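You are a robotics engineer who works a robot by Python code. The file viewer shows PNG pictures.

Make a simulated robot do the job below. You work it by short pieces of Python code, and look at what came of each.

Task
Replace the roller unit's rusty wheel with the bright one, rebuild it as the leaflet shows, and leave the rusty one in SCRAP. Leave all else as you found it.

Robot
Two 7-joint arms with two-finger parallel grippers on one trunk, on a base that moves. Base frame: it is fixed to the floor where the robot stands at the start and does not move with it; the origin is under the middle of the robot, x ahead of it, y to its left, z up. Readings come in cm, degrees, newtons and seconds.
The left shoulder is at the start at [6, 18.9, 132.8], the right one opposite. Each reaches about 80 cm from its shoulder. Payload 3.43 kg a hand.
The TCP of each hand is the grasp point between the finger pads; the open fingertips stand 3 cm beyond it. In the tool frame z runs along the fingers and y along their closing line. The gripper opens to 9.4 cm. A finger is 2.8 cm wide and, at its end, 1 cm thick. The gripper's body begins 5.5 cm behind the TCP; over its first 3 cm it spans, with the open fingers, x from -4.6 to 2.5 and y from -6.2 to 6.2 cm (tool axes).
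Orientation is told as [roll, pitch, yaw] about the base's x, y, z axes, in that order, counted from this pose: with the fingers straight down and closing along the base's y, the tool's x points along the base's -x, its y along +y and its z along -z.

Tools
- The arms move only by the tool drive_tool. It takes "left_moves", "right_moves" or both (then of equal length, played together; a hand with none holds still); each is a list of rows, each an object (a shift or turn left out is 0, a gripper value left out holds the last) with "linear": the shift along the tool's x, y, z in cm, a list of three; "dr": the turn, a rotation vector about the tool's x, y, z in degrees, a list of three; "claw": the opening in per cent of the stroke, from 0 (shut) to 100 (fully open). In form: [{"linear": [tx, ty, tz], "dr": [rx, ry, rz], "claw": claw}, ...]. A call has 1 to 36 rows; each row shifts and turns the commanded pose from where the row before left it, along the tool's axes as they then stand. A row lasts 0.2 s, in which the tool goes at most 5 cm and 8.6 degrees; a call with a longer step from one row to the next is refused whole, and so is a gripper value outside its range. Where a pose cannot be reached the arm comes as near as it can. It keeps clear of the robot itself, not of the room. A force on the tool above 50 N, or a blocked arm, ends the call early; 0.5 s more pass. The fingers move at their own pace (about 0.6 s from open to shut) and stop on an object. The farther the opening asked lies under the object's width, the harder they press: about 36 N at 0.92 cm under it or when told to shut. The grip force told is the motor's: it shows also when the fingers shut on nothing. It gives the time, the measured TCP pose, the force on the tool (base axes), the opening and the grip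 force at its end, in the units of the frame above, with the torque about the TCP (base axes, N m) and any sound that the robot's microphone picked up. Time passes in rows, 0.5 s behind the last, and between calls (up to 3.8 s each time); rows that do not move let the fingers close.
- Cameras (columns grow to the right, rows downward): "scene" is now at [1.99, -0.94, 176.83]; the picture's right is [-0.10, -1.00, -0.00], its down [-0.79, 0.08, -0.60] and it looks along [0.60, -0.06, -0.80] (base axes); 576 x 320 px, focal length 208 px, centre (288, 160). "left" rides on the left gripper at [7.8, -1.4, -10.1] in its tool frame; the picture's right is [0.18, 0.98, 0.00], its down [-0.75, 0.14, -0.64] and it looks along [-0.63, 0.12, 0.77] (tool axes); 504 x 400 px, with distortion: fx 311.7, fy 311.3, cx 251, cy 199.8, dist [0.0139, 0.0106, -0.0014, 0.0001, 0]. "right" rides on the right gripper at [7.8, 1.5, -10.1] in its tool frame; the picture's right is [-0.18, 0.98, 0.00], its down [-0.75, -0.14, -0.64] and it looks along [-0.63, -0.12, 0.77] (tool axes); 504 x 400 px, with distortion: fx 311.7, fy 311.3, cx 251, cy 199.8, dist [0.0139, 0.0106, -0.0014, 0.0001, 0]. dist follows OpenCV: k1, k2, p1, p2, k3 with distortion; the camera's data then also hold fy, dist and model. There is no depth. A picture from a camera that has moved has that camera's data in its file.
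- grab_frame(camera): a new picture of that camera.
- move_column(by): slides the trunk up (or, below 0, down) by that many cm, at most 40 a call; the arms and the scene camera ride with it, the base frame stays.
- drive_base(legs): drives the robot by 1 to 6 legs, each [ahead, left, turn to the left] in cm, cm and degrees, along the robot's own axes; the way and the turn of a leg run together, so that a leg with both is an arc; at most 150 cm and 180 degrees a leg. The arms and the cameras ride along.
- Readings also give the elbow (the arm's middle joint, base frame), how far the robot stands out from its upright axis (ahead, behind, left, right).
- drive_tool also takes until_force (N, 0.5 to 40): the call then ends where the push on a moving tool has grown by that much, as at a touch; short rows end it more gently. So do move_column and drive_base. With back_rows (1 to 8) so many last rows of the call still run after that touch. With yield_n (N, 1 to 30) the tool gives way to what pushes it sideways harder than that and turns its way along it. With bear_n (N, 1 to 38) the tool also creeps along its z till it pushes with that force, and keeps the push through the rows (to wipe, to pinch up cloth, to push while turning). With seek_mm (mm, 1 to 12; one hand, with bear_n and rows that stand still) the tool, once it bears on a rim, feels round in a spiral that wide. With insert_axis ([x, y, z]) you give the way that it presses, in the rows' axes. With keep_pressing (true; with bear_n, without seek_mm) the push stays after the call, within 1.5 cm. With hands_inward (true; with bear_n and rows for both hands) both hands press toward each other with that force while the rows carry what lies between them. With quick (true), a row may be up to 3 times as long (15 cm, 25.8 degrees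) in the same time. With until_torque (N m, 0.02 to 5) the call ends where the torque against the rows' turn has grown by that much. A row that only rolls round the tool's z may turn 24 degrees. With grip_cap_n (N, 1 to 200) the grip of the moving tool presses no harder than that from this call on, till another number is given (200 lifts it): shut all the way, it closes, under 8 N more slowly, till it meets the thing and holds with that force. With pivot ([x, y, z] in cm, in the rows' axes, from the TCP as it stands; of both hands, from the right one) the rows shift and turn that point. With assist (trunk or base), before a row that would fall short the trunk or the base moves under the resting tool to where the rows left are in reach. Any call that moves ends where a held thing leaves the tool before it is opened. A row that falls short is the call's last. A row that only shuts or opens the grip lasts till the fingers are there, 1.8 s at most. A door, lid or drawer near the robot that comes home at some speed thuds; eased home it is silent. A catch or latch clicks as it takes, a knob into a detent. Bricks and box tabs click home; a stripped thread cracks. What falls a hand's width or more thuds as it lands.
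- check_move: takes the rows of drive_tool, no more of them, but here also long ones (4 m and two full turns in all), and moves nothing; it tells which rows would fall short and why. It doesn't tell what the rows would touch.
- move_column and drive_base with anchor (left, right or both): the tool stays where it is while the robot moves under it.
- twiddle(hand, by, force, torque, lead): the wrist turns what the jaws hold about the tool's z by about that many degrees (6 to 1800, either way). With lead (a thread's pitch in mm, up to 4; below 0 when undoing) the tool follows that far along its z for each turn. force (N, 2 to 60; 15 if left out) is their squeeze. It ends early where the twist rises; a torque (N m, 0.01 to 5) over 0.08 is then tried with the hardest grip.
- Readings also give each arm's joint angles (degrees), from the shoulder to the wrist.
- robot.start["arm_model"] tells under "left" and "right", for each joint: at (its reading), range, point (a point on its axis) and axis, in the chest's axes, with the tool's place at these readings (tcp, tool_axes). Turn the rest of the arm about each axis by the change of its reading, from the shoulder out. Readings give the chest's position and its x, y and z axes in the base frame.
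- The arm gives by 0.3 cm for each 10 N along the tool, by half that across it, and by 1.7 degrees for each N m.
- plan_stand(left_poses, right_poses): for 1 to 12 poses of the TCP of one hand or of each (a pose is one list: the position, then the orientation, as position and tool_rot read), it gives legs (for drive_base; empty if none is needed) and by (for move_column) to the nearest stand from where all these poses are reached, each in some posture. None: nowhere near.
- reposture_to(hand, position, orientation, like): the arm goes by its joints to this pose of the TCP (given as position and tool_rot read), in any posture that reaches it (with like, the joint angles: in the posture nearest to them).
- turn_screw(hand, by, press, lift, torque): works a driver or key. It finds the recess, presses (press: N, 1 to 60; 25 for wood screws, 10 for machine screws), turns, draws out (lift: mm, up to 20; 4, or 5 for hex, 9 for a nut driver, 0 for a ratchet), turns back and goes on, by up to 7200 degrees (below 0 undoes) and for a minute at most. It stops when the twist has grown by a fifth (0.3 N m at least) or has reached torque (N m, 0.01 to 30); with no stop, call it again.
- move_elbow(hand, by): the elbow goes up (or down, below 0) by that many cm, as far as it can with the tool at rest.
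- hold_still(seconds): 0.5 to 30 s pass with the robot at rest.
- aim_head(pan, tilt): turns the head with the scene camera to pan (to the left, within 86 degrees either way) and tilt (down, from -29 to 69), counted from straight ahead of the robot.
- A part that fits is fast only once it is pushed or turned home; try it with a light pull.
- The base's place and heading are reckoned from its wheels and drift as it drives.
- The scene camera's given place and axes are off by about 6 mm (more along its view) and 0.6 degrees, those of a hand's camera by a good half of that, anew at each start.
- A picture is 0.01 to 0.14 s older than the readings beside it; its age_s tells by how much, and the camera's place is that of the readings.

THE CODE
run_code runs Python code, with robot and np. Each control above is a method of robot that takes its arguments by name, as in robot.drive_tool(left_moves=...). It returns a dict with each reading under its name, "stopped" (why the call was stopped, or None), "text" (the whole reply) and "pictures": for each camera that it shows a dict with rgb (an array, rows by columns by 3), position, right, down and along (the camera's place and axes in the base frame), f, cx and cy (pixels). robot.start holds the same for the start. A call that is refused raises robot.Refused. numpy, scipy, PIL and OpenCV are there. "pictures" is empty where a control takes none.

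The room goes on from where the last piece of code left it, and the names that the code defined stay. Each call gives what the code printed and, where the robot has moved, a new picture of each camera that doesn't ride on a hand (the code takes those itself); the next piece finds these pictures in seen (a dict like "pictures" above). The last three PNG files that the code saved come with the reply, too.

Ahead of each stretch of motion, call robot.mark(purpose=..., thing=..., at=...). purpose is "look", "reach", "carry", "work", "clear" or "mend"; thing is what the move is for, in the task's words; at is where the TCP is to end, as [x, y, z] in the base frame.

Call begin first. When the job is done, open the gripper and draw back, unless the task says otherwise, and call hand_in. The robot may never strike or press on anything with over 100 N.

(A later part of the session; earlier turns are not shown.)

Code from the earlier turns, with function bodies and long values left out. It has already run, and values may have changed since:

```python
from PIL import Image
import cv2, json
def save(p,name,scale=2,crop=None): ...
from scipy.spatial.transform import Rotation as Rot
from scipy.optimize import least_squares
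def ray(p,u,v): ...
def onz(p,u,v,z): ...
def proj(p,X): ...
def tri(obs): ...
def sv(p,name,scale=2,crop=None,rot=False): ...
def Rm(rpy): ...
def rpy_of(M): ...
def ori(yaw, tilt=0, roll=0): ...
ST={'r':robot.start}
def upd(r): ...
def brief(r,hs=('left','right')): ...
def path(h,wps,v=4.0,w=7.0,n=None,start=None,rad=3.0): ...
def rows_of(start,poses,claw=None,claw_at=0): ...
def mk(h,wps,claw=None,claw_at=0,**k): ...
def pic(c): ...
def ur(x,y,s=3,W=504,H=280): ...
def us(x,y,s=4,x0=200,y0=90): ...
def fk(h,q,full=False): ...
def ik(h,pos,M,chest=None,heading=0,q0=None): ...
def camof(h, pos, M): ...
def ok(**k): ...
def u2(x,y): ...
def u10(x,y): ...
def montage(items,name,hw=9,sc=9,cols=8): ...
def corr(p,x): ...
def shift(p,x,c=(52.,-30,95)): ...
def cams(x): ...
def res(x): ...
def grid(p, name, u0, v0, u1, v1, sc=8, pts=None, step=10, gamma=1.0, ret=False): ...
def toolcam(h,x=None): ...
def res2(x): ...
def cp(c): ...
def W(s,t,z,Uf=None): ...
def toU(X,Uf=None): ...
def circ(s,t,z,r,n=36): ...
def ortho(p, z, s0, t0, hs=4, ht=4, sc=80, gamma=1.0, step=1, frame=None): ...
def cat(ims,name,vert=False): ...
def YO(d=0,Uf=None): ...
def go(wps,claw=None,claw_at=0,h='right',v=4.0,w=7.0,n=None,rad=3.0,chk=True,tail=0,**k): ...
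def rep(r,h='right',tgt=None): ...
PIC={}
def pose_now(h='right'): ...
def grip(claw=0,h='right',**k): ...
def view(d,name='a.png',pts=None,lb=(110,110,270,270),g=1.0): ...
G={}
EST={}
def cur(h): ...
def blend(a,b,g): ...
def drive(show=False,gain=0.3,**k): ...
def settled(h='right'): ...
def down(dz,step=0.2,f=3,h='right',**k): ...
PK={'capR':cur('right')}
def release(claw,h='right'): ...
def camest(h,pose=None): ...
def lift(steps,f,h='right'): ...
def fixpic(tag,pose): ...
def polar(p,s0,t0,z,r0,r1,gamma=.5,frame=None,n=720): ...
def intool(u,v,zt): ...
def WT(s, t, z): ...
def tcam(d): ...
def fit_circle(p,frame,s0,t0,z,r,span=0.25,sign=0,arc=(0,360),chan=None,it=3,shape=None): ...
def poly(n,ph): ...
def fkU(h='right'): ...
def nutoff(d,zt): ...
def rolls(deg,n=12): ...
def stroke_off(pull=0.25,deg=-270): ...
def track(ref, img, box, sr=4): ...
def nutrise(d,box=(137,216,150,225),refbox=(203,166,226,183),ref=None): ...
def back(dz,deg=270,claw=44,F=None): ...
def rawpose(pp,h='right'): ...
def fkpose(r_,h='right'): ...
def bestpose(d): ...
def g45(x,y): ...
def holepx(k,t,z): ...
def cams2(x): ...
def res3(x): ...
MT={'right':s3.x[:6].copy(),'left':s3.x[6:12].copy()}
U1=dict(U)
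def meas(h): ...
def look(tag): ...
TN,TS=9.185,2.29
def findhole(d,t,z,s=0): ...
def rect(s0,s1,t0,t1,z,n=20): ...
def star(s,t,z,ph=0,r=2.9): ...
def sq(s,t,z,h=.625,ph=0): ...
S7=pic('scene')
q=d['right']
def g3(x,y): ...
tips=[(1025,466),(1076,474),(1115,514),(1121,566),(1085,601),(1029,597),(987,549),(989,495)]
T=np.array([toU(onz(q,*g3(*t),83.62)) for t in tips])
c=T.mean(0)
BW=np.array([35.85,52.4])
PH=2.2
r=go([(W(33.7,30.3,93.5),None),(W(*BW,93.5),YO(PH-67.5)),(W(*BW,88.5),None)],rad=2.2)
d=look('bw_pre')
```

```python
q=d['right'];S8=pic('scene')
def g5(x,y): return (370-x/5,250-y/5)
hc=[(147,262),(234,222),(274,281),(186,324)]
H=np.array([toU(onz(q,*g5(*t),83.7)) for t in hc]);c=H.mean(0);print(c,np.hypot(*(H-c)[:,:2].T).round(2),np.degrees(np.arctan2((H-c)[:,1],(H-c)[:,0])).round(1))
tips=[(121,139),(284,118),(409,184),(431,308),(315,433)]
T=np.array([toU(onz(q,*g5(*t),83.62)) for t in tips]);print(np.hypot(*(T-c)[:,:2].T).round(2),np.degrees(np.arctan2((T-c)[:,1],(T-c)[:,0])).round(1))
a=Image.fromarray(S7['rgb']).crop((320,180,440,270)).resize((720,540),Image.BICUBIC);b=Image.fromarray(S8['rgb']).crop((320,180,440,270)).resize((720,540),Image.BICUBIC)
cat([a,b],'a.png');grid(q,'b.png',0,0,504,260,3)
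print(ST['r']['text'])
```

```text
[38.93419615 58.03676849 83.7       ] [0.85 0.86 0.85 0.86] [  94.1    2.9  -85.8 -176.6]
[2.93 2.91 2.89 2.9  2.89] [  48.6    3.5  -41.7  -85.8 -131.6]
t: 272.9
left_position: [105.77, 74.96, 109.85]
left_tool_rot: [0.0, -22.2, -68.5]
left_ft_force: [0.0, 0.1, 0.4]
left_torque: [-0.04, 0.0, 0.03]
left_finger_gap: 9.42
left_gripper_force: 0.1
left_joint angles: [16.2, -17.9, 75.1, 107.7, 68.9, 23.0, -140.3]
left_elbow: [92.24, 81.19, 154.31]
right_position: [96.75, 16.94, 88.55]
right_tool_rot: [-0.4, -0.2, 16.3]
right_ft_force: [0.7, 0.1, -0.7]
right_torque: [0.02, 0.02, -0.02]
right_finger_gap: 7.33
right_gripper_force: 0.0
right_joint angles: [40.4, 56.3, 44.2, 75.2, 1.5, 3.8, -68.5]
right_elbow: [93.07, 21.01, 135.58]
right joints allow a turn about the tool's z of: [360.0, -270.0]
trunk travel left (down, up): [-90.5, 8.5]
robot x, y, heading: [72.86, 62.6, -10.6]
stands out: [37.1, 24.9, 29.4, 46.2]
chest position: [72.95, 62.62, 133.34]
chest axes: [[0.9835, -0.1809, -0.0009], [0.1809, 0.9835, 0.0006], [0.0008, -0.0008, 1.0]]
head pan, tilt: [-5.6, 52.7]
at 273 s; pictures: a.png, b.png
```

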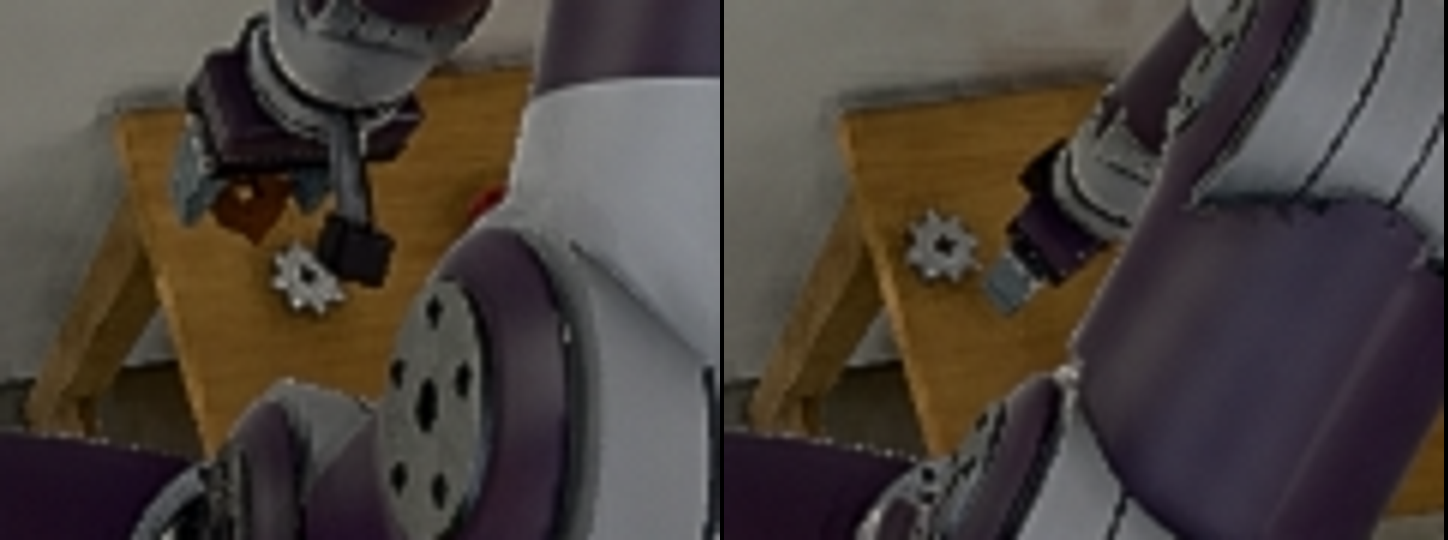

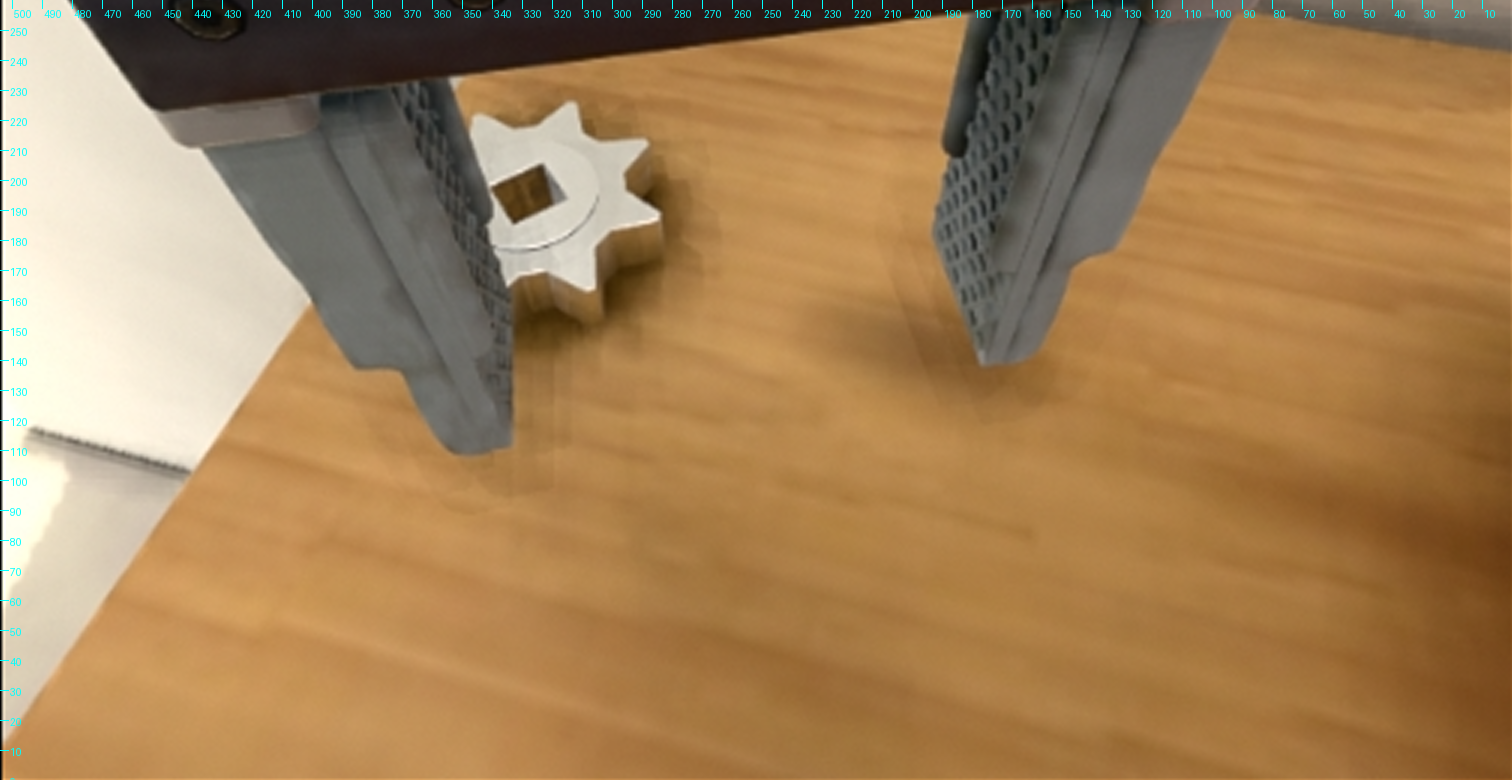

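```python
BW=np.array([38.93,58.04]);PH=3.6
robot.mark(purpose='reach',thing='bright wheel',at=W(*BW,85.4).tolist())
EST['right']=blend(cur('right'),meas('right'),.6)
r=go([(W(*BW,88.3),YO(PH-67.5))],v=2.5);settled();print(r['right_joint angles'])
d=look('bw_pre2')
def fit_star(p,frame,s0,t0,z,ph,chan=(-1,0,1.2),sign=-1,skip=None):
    # fit the outline of the 8-tooth wheel's top face and return centre and phase
    img=np.asarray(p['rgb']).astype(np.float32)@np.array(chan,np.float32)
    def outline(x):
        P_=[];N_=[]
        for k in range(8):
            if skip and k in skip: continue
            for sg in(1,-1):
                a=np.array([2.82,sg*.14]);b=np.array([2.05,sg*.52]);n=np.array([.44,sg*.9])
                Rr=Rot.from_euler('z',x[2]+45*k,degrees=True).as_matrix()[:2,:2]
                for f in np.linspace(.1,.9,5):P_.append(Rr@(a+f*(b-a))+x[:2]);N_.append(Rr@n)
        return np.array(P_),np.array(N_)
    x=np.array([s0,t0,ph,0.])
    for span in(.25,.15,.12):
        P_,N_=outline(x);dr=np.linspace(-span,span,31);Q=P_[None]+dr[:,None,None]*N_[None]
        uv=proj(p,frame(Q[...,0],Q[...,1],z).reshape(-1,3)).reshape(31,-1,2).astype(np.float32)
        g=sign*np.gradient(cv2.GaussianBlur(cv2.remap(img,uv[...,0],uv[...,1],cv2.INTER_CUBIC),(1,7),1.5),axis=0)
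        E=P_+dr[g.argmax(0)][:,None]*N_;w=np.clip(g.max(0)/np.percentile(g.max(0),70),0,1)
        o=least_squares(lambda y:w*(((E-outline(y)[0])*N_).sum(1)-y[3]),x,loss='cauchy',f_scale=.02);x=o.x
    return x.round(3),np.median(np.abs(o.fun)).round(3)
print(fit_star(d['right'],W,*BW,83.62,PH))
grid(d['right'],'b.png',150,40,370,250,5,proj(d['right'],np.vstack([star(*BW,83.6,PH),sq(*BW,83.7,.6,ph=PH+45)])))
```

```text
t 274.4 U [39.02 58.23 88.37] rot [-0.1, 0.0, 16.9] err [0.09 0.19 0.07] F [0.7, -0.5, -0.4] T [0.0, 0.01, 0.0] gap 7.33 gf 0.0 stop None []
  est U [38.94 58.07 88.32] rpy [-0.02  0.   17.12] | meas [38.97 58.14 88.38] [-0.06  0.01 16.93]
[29.1, 56.3, 44.4, 76.3, -1.3, 2.9, -55.2]
(array([39.003, 58.178,  3.077,  0.009]), np.float64(0.007))
at 274 s; pictures: scene, b.png
```

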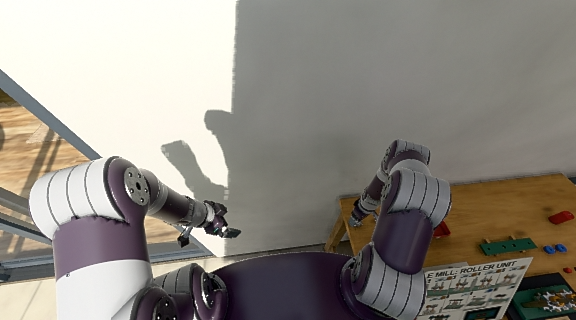

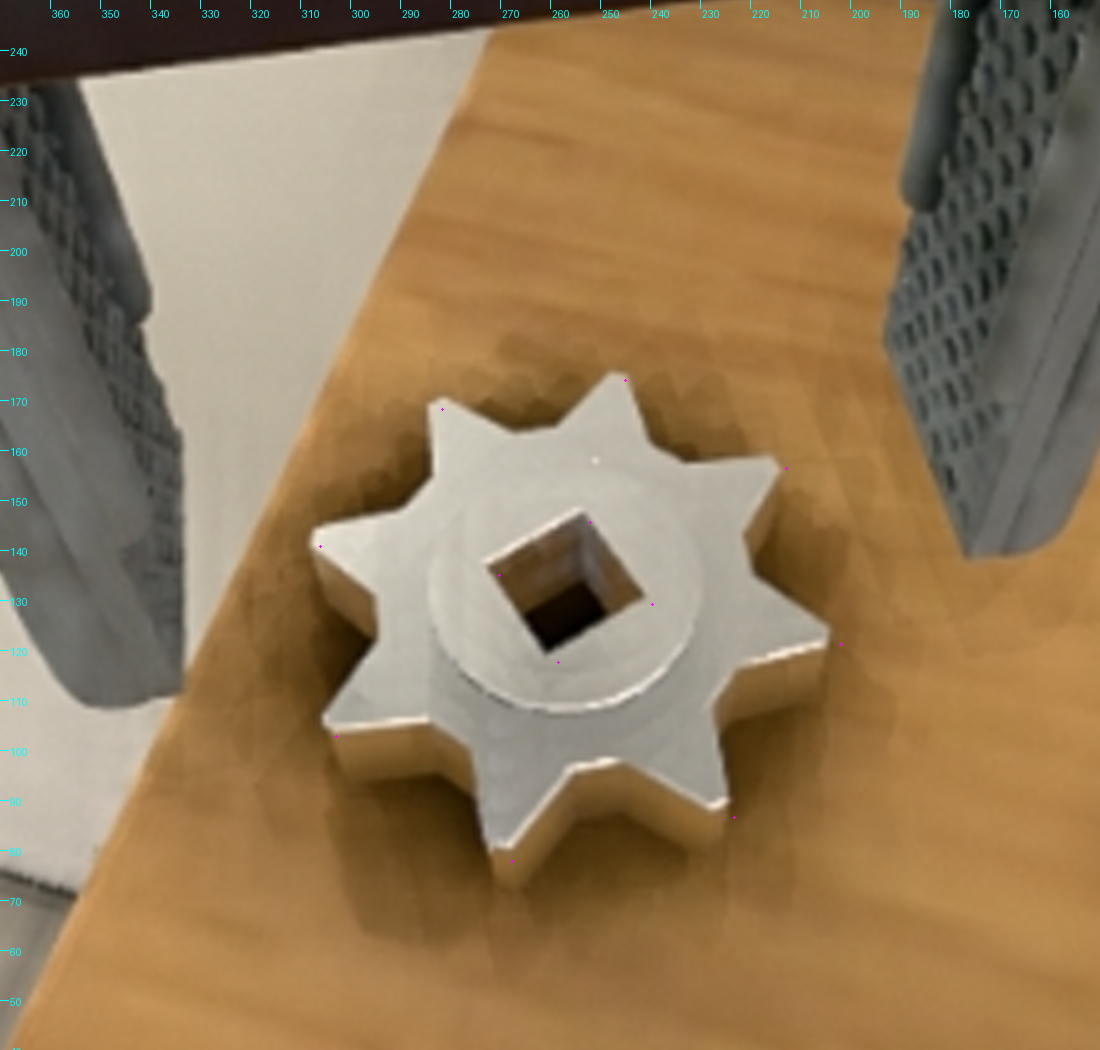

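```python
EST['right']=d['pose']
r=go([(W(39.0,58.17,85.45),YO(3.1-67.5))],v=1.5,until_force=12);settled();assert not r['stopped']
d=look('bw_low');x,e=fit_star(d['right'],W,39,58.17,83.62,3.1);print(x,e)
assert np.hypot(*(x[:2]-toU(d['pose'][0])[:2]))<0.4
r=grip(0);d=look('bw_grip');G['bw']=d['pose'];settled()
print(fit_star(tcam(d),WT,0,0,d['pose'][0][2]-83.62,22.5))
print('ref',fit_star(tcam(PIC['wh_up']),WT,0,0,96.96-95.02,22.5))
view(d)
```

```text
t 276.2 U [38.98 58.14 85.28] rot [-0.2, 0.0, 17.0] err [-0.02 -0.03 -0.17] F [0.0, -0.2, -0.2] T [0.0, -0.03, 0.0] gap 7.33 gf 0.1 stop None []
  est U [38.99 58.14 85.41] rpy [-0.03 -0.01 16.81] | meas [38.97 58.08 85.32] [-0.11 -0.03 17.05]
[39.045 58.147  3.268 -0.002] 0.006
t 277.6 U [38.98 58.14 85.27] rot [0.1, 0.1, 17.0] err None F [-0.9, 1.4, 1.0] T [0.03, -0.06, 0.03] gap 5.37 gf 36.0 stop None []
  est U [38.97 58.13 85.38] rpy [-0.01  0.04 16.87] | meas [38.94 58.1  85.32] [ 0.06  0.17 17.03]
(array([-0.031,  0.067, 22.521, -0.001]), np.float64(0.006))
ref (array([-0.014,  0.095, 22.232,  0.024]), np.float64(0.004))
at 278 s; pictures: scene, a.png
```

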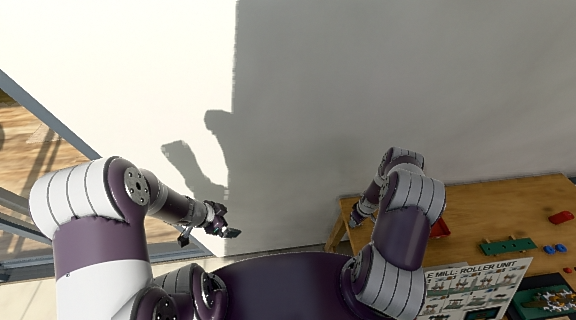

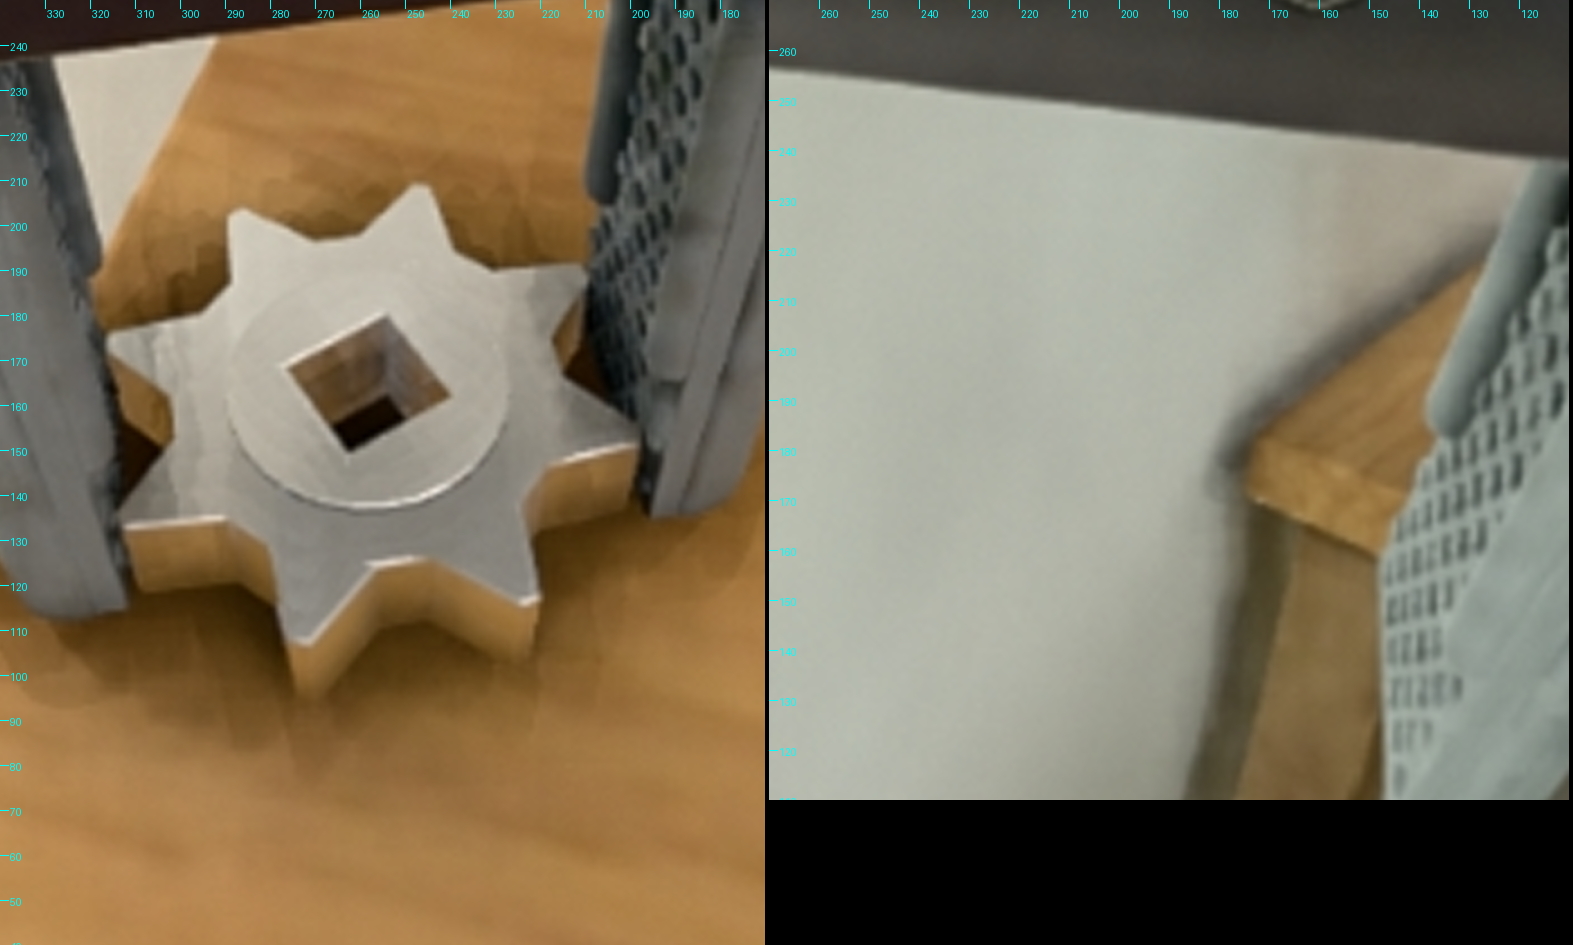

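```python
robot.mark(purpose='carry',thing='bright wheel',at=W(0,TS,95.2).tolist())
r=go([(W(38.8,58.8,92),None),(W(35,68,114),YO(-40))]);settled();print(r['stands out'])
d=look('bw_carry');print(fit_star(tcam(d),WT,0,0,1.72,22.5,chan=(1,1,1),sign=1));assert r['right_finger_gap']>5
r=upd(robot.drive_base(legs=[[-55,1.0,0.8],[0,-68,0.8]]));EST.clear();brief(r)
B=np.array(r['robot x, y, heading']);print(B,toU(np.array([B[0],B[1],0])))
S9=pic('scene');d=look('ret0')
upts=np.vstack([circ(0,t,97.8,.35,8) for t in(TN,-TN)]+[circ(0,t,99.28,.27,8) for t in(TS,-TS)]+[rect(-7.1,-4.9,-5.03,5.03,84.09,4),rect(-3.95,3.95,-11.4,11.4,85.5,6)])
grid(d['right'],'r.png',0,0,504,260,3,proj(d['right'],upts));grid(d['left'],'l.png',0,0,504,260,3,proj(d['left'],upts))
```

```text
t 280.2 U [ 34.95  67.73 113.85] rot [0.0, 0.0, 41.1] err [-0.05 -0.27 -0.15] F [-0.3, -0.4, -1.5] T [-0.02, 0.02, -0.01] gap 5.37 gf 35.8 stop None []
  est U [ 34.99  67.91 113.98] rpy [-0.01  0.02 41.11] | meas [ 34.97  67.71 113.93] [-0.04  0.06 41.13]
[36.2, 24.9, 29.5, 33.1]
(array([ 0.   ,  0.117, 22.262, -0.036]), np.float64(0.005))
left pos [39.29, 18.2, 109.85] rot [-0.1, -22.3, -67.0] F [0.4, -0.4, -0.4] T [-0.03, 0.0, 0.01] gap 9.42 gf 0.1 q [16.1, -17.9, 75.1, 107.7, 68.9, 23.0, -140.3]
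right pos [33.12, -24.94, 114.08] rot [0.2, -0.1, 42.5] F [-0.5, 0.2, -2.0] T [0.01, -0.02, -0.01] gap 5.37 gf 35.3 q [15.4, 2.3, 38.0, 121.0, 0.6, 18.8, -67.5]
t 287.0 chest [6.86, 4.9, 133.23] stopped None []
[ 6.64  5.02 -8.8 ] [-51.49263966  26.83521117   0.        ]
at 287 s; pictures: scene, r.png, l.png
```

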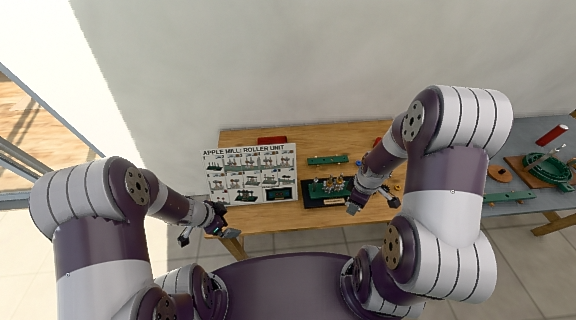

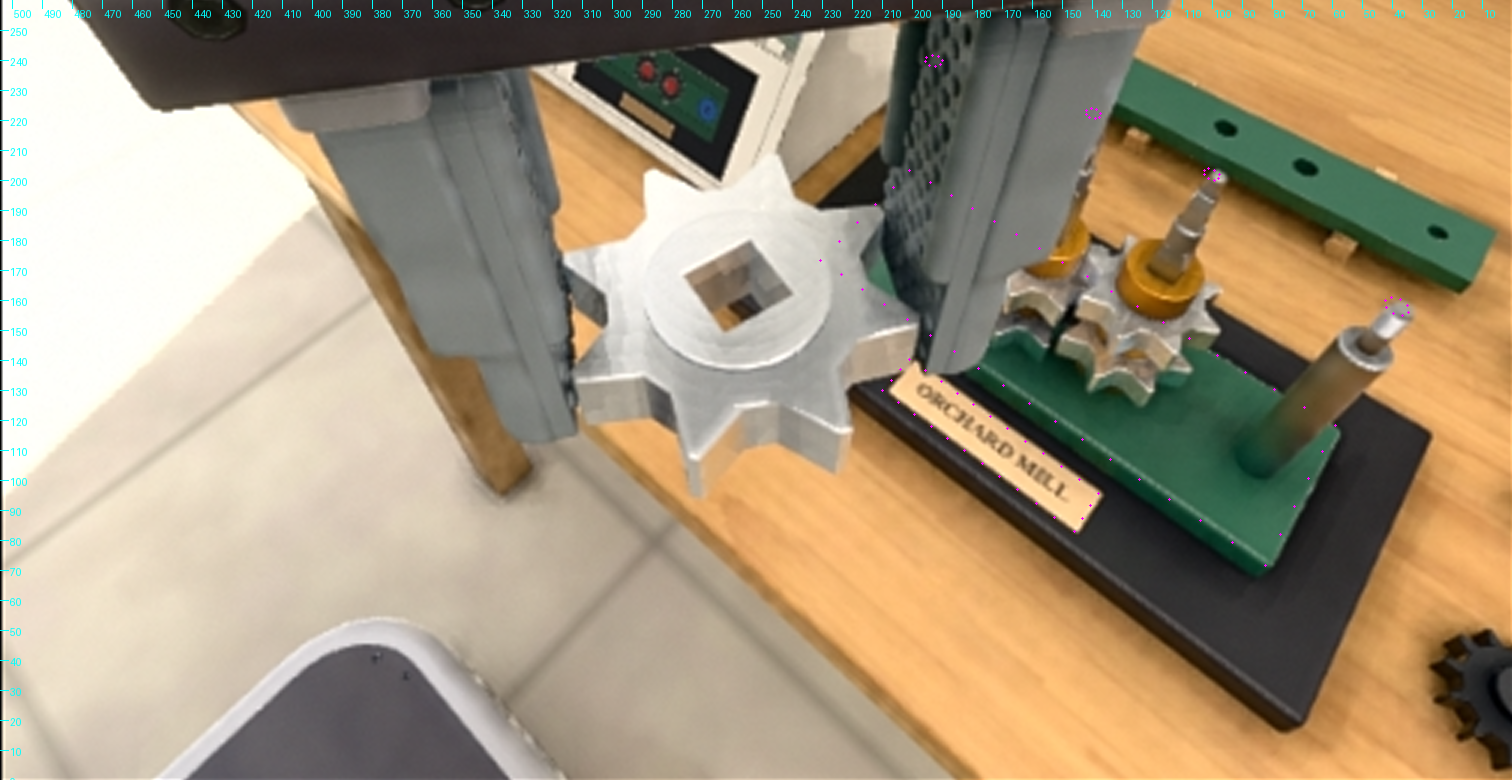

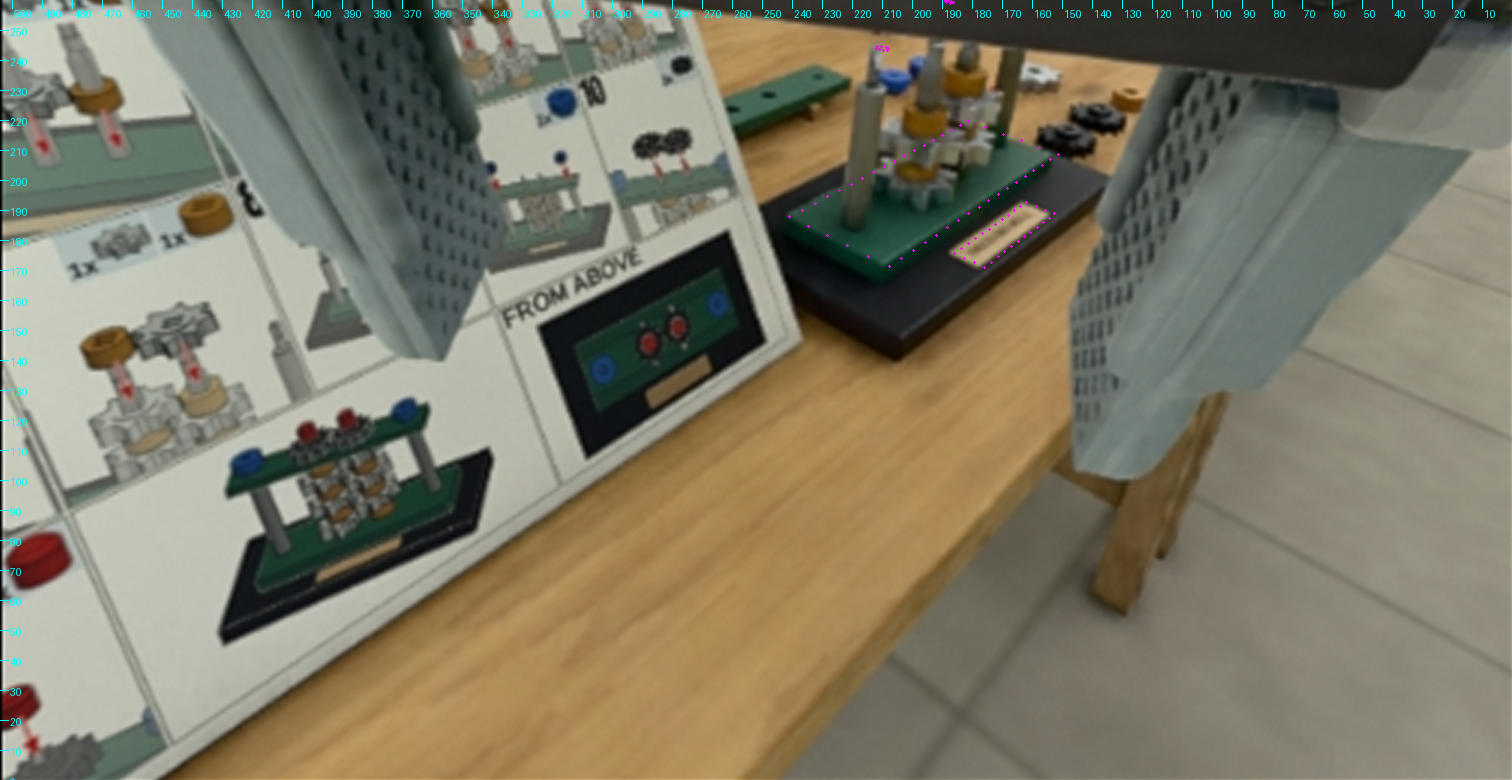

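```python
r=upd(robot.drive_base(legs=[[12.8,-19.8,-0.1]]));EST.clear();brief(r)
B=np.array(r['robot x, y, heading']);print(B,toU(np.array([B[0],B[1],0])))
d=look('ret1')
grid(d['right'],'r.png',0,0,504,260,3,proj(d['right'],upts))
cat([grid(PIC[k]['left'],'',110,30,300,270,4,proj(PIC[k]['left'],upts),ret=True) for k in('before_trip','ret1')],'l.png');
```

```text
left pos [48.75, -3.64, 109.9] rot [0.0, -22.2, -66.9] F [-0.7, -0.2, 0.1] T [0.01, 0.02, 0.01] gap 9.42 gf 0.0 q [16.1, -17.8, 75.1, 107.7, 68.9, 23.0, -140.3]
right pos [42.77, -46.84, 114.03] rot [0.3, -0.2, 42.7] F [0.2, 0.0, -1.6] T [0.0, 0.02, 0.0] gap 5.37 gf 35.9 q [15.4, 2.3, 38.0, 120.9, 0.7, 18.8, -67.6]
t 289.3 chest [16.49, -16.81, 133.25] stopped None []
[ 16.46 -16.62  -8.6 ] [-38.44294101   6.97501567   0.        ]
at 289 s; pictures: scene, r.png, l.png
```

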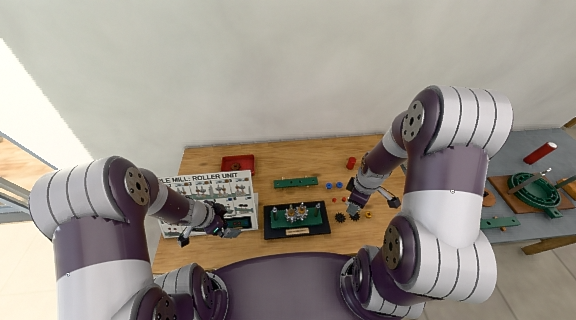

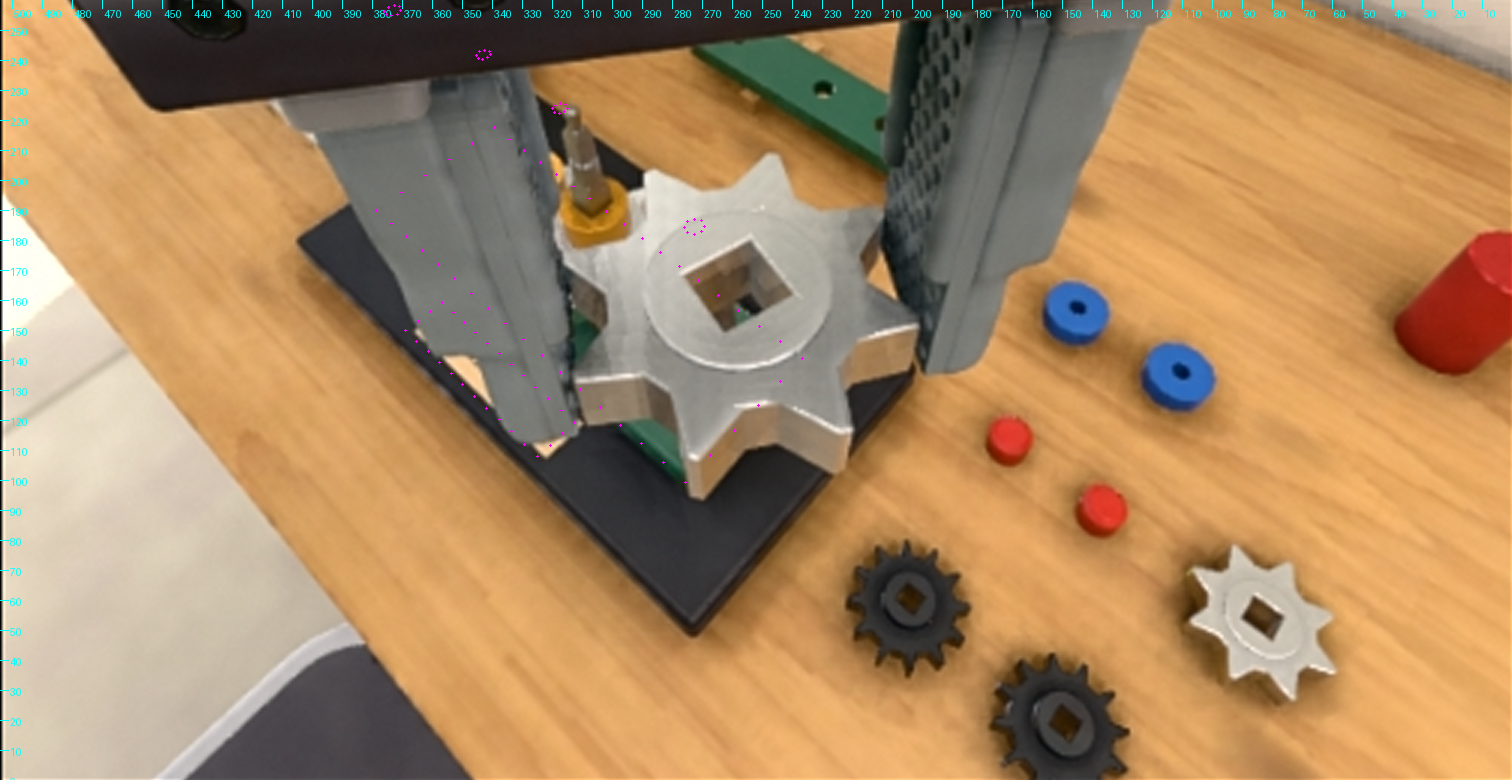

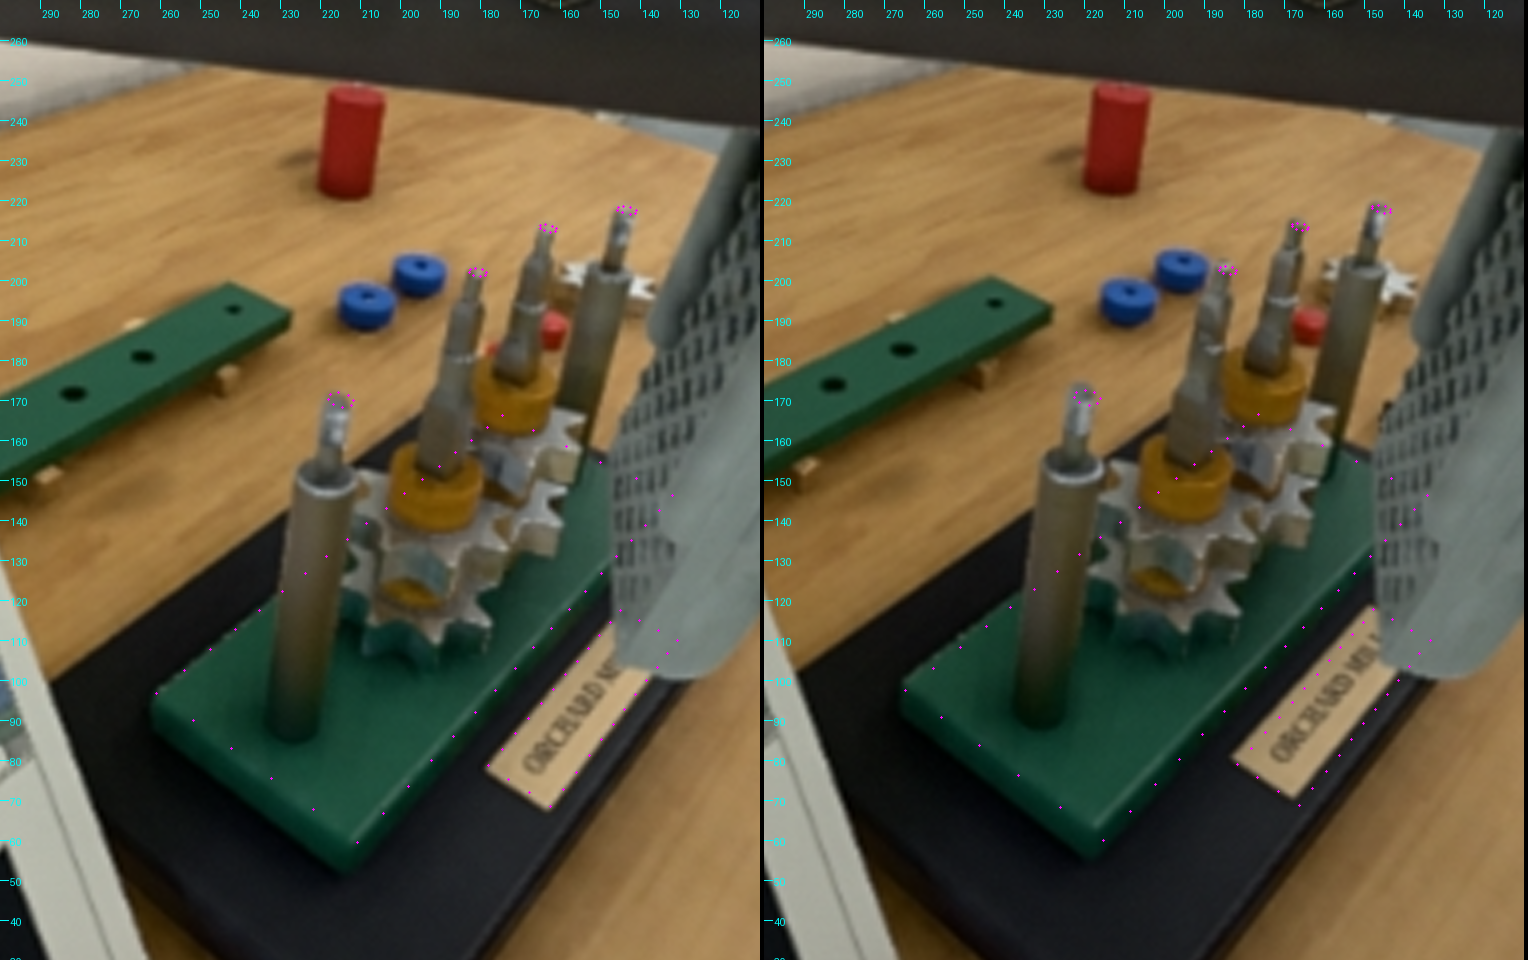

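```python
U=dict(U1)
def oldcam(tag):
    d_=PIC[tag];q=camof('right',*bestpose(d_));q=corr(q,MT['right']);q['rgb']=d_['right']['rgb'];return q
ZT=82.1
PP={}
for k,tag in(('nutR','nutR_rel'),('nutL','nutL_rel')):
    c=toU(PK[k][0]);x,e=fit_circle(oldcam(tag),W,c[0],c[1],ZT+1.77,.42,span=.35,sign=1,chan=[0,0,1],it=4);PP[k]=np.array([x[0],x[1],ZT+1.77]);print(k,c.round(2),x,e)
for k,tag in(('gearR','gearR_rel'),('gearL','gearL_rel')):
    c=toU(PK[k][0]);x,e=fit_circle(oldcam(tag),W,c[0],c[1],ZT+1.65,1.05,span=.25,it=4);PP[k]=np.array([x[0],x[1],ZT+1.65]);print(k,c.round(2),x,e)
c=toU(PK['wh'][0]);x,e=fit_star(oldcam('wh_rel'),W,c[0],c[1],ZT+1.52,0);PP['wh']=np.array([x[0],x[1],ZT+1.6]);print('wh',c.round(2),x,e)
c=toU(PK['sp'][0]);x,e=fit_circle(oldcam('sp_rel'),W,c[0],c[1],ZT+1.6,1.5,span=.25,it=4);PP['sp']=np.array([x[0],x[1],ZT+1.6]);print('sp',c.round(2),x,e)
for k in('capR','capL'): c=toU(PK[k][0]);PP[k]=np.array([c[0],c[1],ZT+1.55]);print(k,c.round(2))
obsR=dict(nutR=g3(1078,307),nutL=g3(1181,372),capR=g3(1011,435),capL=g3(1104,505),gearR=g3(911,599),gearL=g3(1067,722),wh=g3(1263,617))
obsR={k:(PP[k],(u-.5+.17,v-.5+.17)) for k,(u,v) in obsR.items()}
obsR['pinR']=(np.array([0,-TS,99.28]),g3(571,112));obsR['lab']=(np.array([-7.1,-5.03,84.09]),g3(547,458))
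d=PIC['ret1']
def Uof(x): return dict(c=U1['c']+x[:2],yaw=U1['yaw']+x[2])
o=least_squares(lambda x:np.ravel([proj(d['right'],W(*X,Uf=Uof(x)))[0]-uv for X,uv in obsR.values()]),np.zeros(3),loss='soft_l1');print('right',o.x.round(3),o.fun.round(1))
# left camera: track patches
Lb=PIC['before_trip']['left'];La=d['left']
def meancam(ps):
    q=dict(ps[0]);q['position']=np.mean([p['position'] for p in ps],0);Rr=Rot.from_matrix(np.array([np.stack([p['right'],p['down'],p['along']],1) for p in ps])).mean().as_matrix();q['right'],q['down'],q['along']=Rr.T;return q
Lm=meancam([PIC[k]['left'] for k in('wh_pre','wh_up','wh_rel','sp_pre','sp_up','sp_rel','ru_pre','ru_up','before_trip')])
FL=[(0,TN,95.6),(0,-TN,95.6),(0,TN,97.7),(0,TS,91.9),(0,-TS,93.5),(-7.1,5.03,84.09),(-4.9,5.03,84.09),(-3.95,11.4,85.5),(3.95,11.4,85.5),tuple(PP['nutR']),tuple(PP['nutL']),(19.25,-11.3,84.5),(19.25,-4.4,84.5),(19.25,.15,84.5)]
obsL=[]
for X in FL:
    u,v=proj(Lm,W(*X))[0];iu,iv=int(round(u)),int(round(v));sh,m=track(Lb['rgb'],La['rgb'],(iu-6,iv-6,iu+7,iv+7),9);obsL.append((X,np.array([u,v])+sh));print(X,sh,m)
o2=least_squares(lambda x:np.ravel([proj(La,W(*X,Uf=Uof(x)))[0]-uv for X,uv in obsL]),np.zeros(3),loss='soft_l1');print('left',o2.x.round(3),o2.fun.round(1))
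```

```text
nutR [ 16.05 -19.05  85.76] [ 16.015 -19.196   0.425] 0.008
nutL [ 16.1  -24.63  85.52] [ 16.067 -24.683   0.423] 0.004
gearR [ -1.07 -21.09  85.48] [ -1.087 -20.81    1.091] 0.014
gearL [ -0.88 -28.14  85.54] [ -0.799 -27.859   1.086] 0.018
wh [  7.89 -32.    85.37] [  7.866 -32.022  -0.528   0.003] 0.007
sp [ -1.   -34.46  85.24] [ -1.011 -34.499   1.484] 0.005
capR [  8.02 -20.27  85.37]
capL [  8.06 -25.14  85.26]
right [ 0.087 -0.423 -0.234] [-0.1 -0.1 -0.3  0.4 -0.5  0.3 -1.9  0.8  1.   0.3  0.6 -0.2 -0.5 -0.3  0.3  0.2  0.5 -0.6]
(0, 9.185, 95.6) [4.875 3.   ] 0.85
(0, -9.185, 95.6) [2.5   1.375] 0.96
(0, 9.185, 97.7) [4.75 2.75] 0.95
(0, 2.29, 91.9) [3.625 2.5  ] 0.97
(0, -2.29, 93.5) [3.125 2.125] 0.96
(-7.1, 5.03, 84.09) [4.5 3. ] 1.0
(-4.9, 5.03, 84.09) [4.25 2.75] 1.0
(-3.95, 11.4, 85.5) [5.25 3.5 ] 0.99
(3.95, 11.4, 85.5) [3.625 3.25 ] 0.98
(np.float64(16.015), np.float64(-19.196), np.float64(83.86999999999999)) [0.5   1.125] 0.99
(np.float64(16.067), np.float64(-24.683), np.float64(83.86999999999999)) [0.375 1.125] 1.0
(19.25, -11.3, 84.5) [0.625 1.5  ] 0.99
(19.25, -4.4, 84.5) [1.125 1.875] 0.98
(19.25, 0.15, 84.5) [1.   2.25] 0.99
left [ 0.141 -0.35  -0.315] [-0.3 -0.2  0.2 -0.2  0.  -0.1  0.  -0.3  0.2 -0.4  0.3 -0.   0.2  0.2 -0.2  0.4 -0.2  0.3  0.1 -0.   0.  -0.2  0.  -0.1 -0.3 -0.1 -0.  -0.2]
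at 289 s; pictures: none, as the robot has not moved
```

```python
U=Uof((o.x+o2.x)/2);U2=dict(U);print(U)
robot.mark(purpose='carry',thing='bright wheel',at=W(0,TS,95.15).tolist())
r=go([(W(0,TS,106),YO(-22.5)),(W(0,TS,103.3),None)],rad=2);settled();print(r['right_joint angles'])
d=look('bw_over')
cp_=np.vstack([circ(0,TS,91.9,1.5),circ(0,-TS,93.5,1.5),star(0,TS,90.2),star(0,-TS,91.8)]+[circ(0,t,99.28,.27,12) for t in(TS,-TS)]+[circ(0,t,95.6,.9,16) for t in(TN,-TN)])
a=grid(d['right'],'',170,0,340,250,4,proj(d['right'],cp_),ret=True);b=grid(d['left'],'',130,110,250,250,7,proj(d['left'],cp_),ret=True);cat([a,b],'a.png');
print(fit_circle(d['right'],W,0,TS,91.9,1.5,chan=[1,0,-1],sign=-1,arc=(160,380)),fit_circle(d['right'],W,0,-TS,93.5,1.5,chan=[1,0,-1],sign=-1,arc=(0,200)))
```

```text
{'c': array([ 53.4751937, -29.8451835]), 'yaw': np.float64(-9.17444054930697)}
t 291.4 U [  0.1    2.62 103.3 ] rot [-0.1, -0.1, 58.2] err [0.1  0.33 0.  ] F [-0.4, 0.3, -1.7] T [-0.02, -0.03, -0.02] gap 5.37 gf 35.9 stop None []
  est U [  0.01   2.38 103.28] rpy [-0.03 -0.01 58.29] | meas [  0.02   2.6  103.22] [-0.1  -0.05 58.2 ]
[-23.4, 32.4, 38.1, 93.0, -0.1, 16.3, -43.5]
(array([-0.002,  2.348,  1.5  ]), np.float64(0.013)) (array([ 0.021, -2.273,  1.506]), np.float64(0.008))
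at 291 s; pictures: scene, a.png
```

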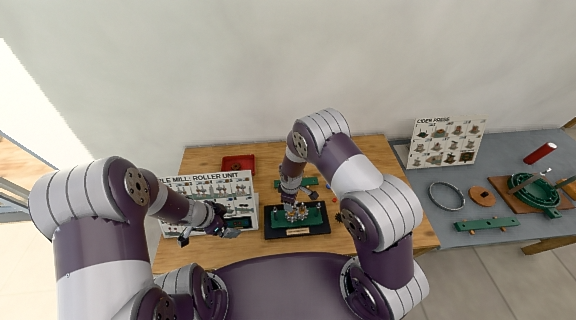

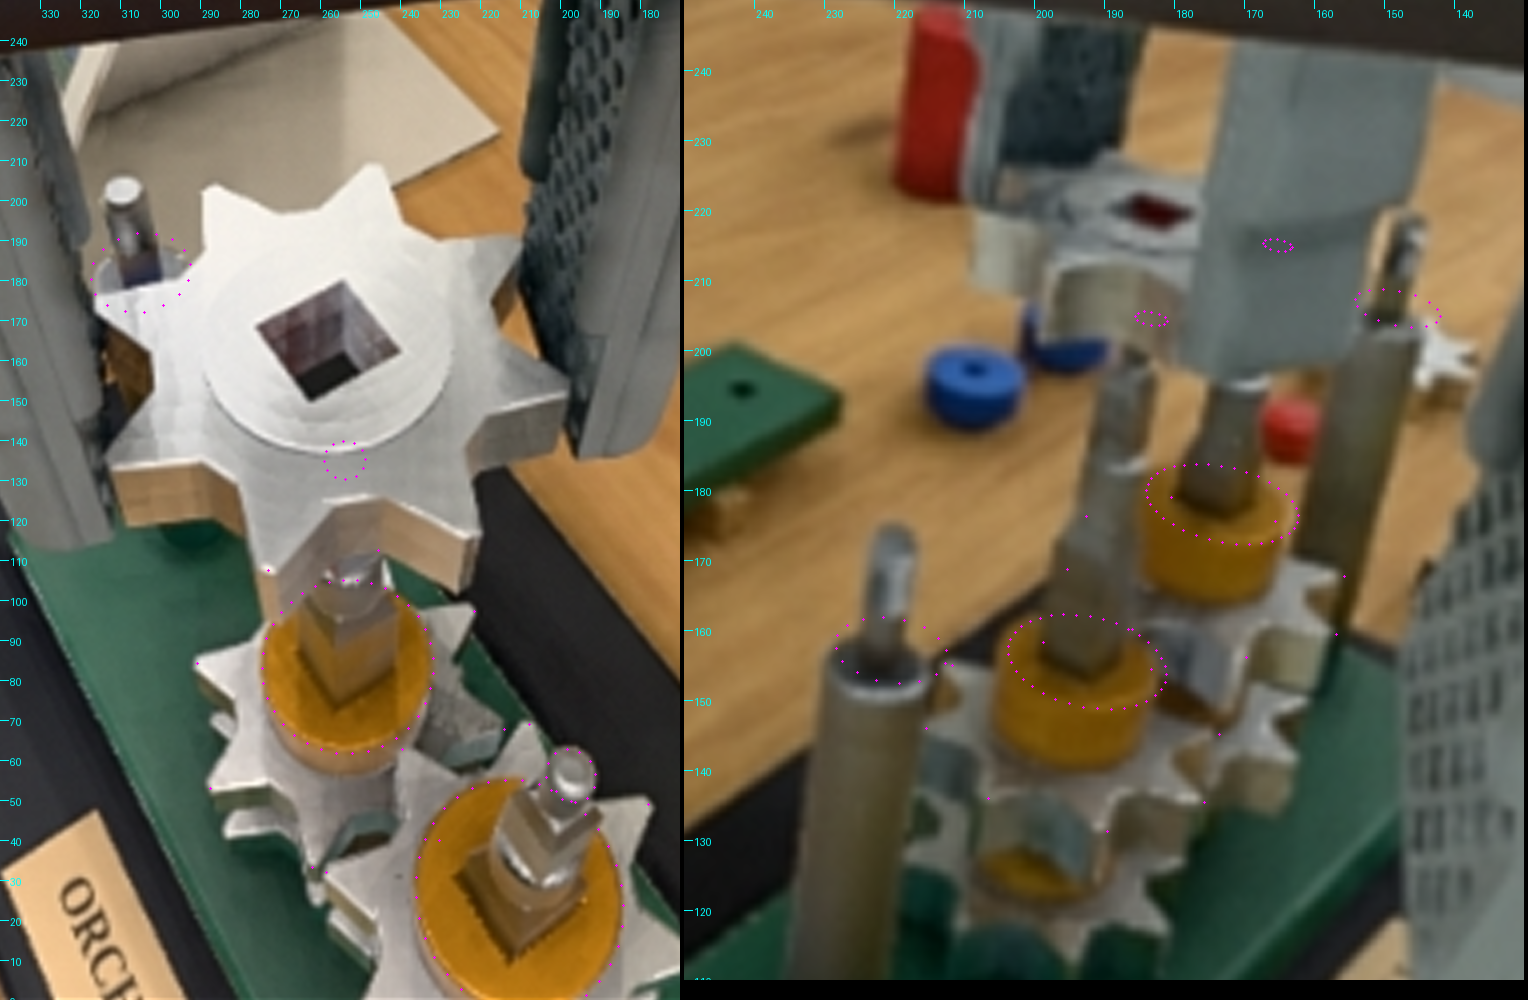

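```python
def descend(s,t,z1,yaw,first=0.3,step=0.5,f=6,**k):
    p,M=cur('right');z0=p[2];n=max(1,int(np.ceil((z0-first-z1)/step)))
    poses=[(W(s,t,z0-first),yaw)]+[(W(s,t,z),yaw) for z in np.linspace(z0-first,z1,n+1)[1:]]
    r=drive(right_moves=rows_of((p,M),poses),until_force=f,**k);rep(r,'right',poses[-1][0]);settled();return r
EST['right']=(W(0.02,2.5,103.24),Rm([-0.07,-0.03,58.23]))
r=descend(0,TS,100.2,YO(-22.5))
d=look('bw_in1')
a=grid(d['right'],'',190,90,330,230,6,proj(d['right'],circ(0,TS,99.28,.27,12)),ret=True);b=grid(d['left'],'',130,110,250,250,6,ret=True);cat([a,b],'a.png');
print(fit_star(d['right'],W,0,TS,d['pose'][0][2]-1.78,0,chan=(1,1,1),sign=1))
```

```text
t 293.8 U [  0.01   2.29 100.16] rot [-0.1, 0.0, 58.6] err [ 0.01 -0.   -0.04] F [0.0, 0.1, -1.3] T [-0.01, -0.03, -0.02] gap 5.37 gf 35.5 stop None []
  est U [ -0.04   2.27 100.2 ] rpy [-0.02  0.01 58.41] | meas [ -0.13   2.23 100.2 ] [-0.08  0.03 58.62]
(array([0.001, 2.414, 0.229, 0.025]), np.float64(0.017))
at 294 s; pictures: scene, a.png
```

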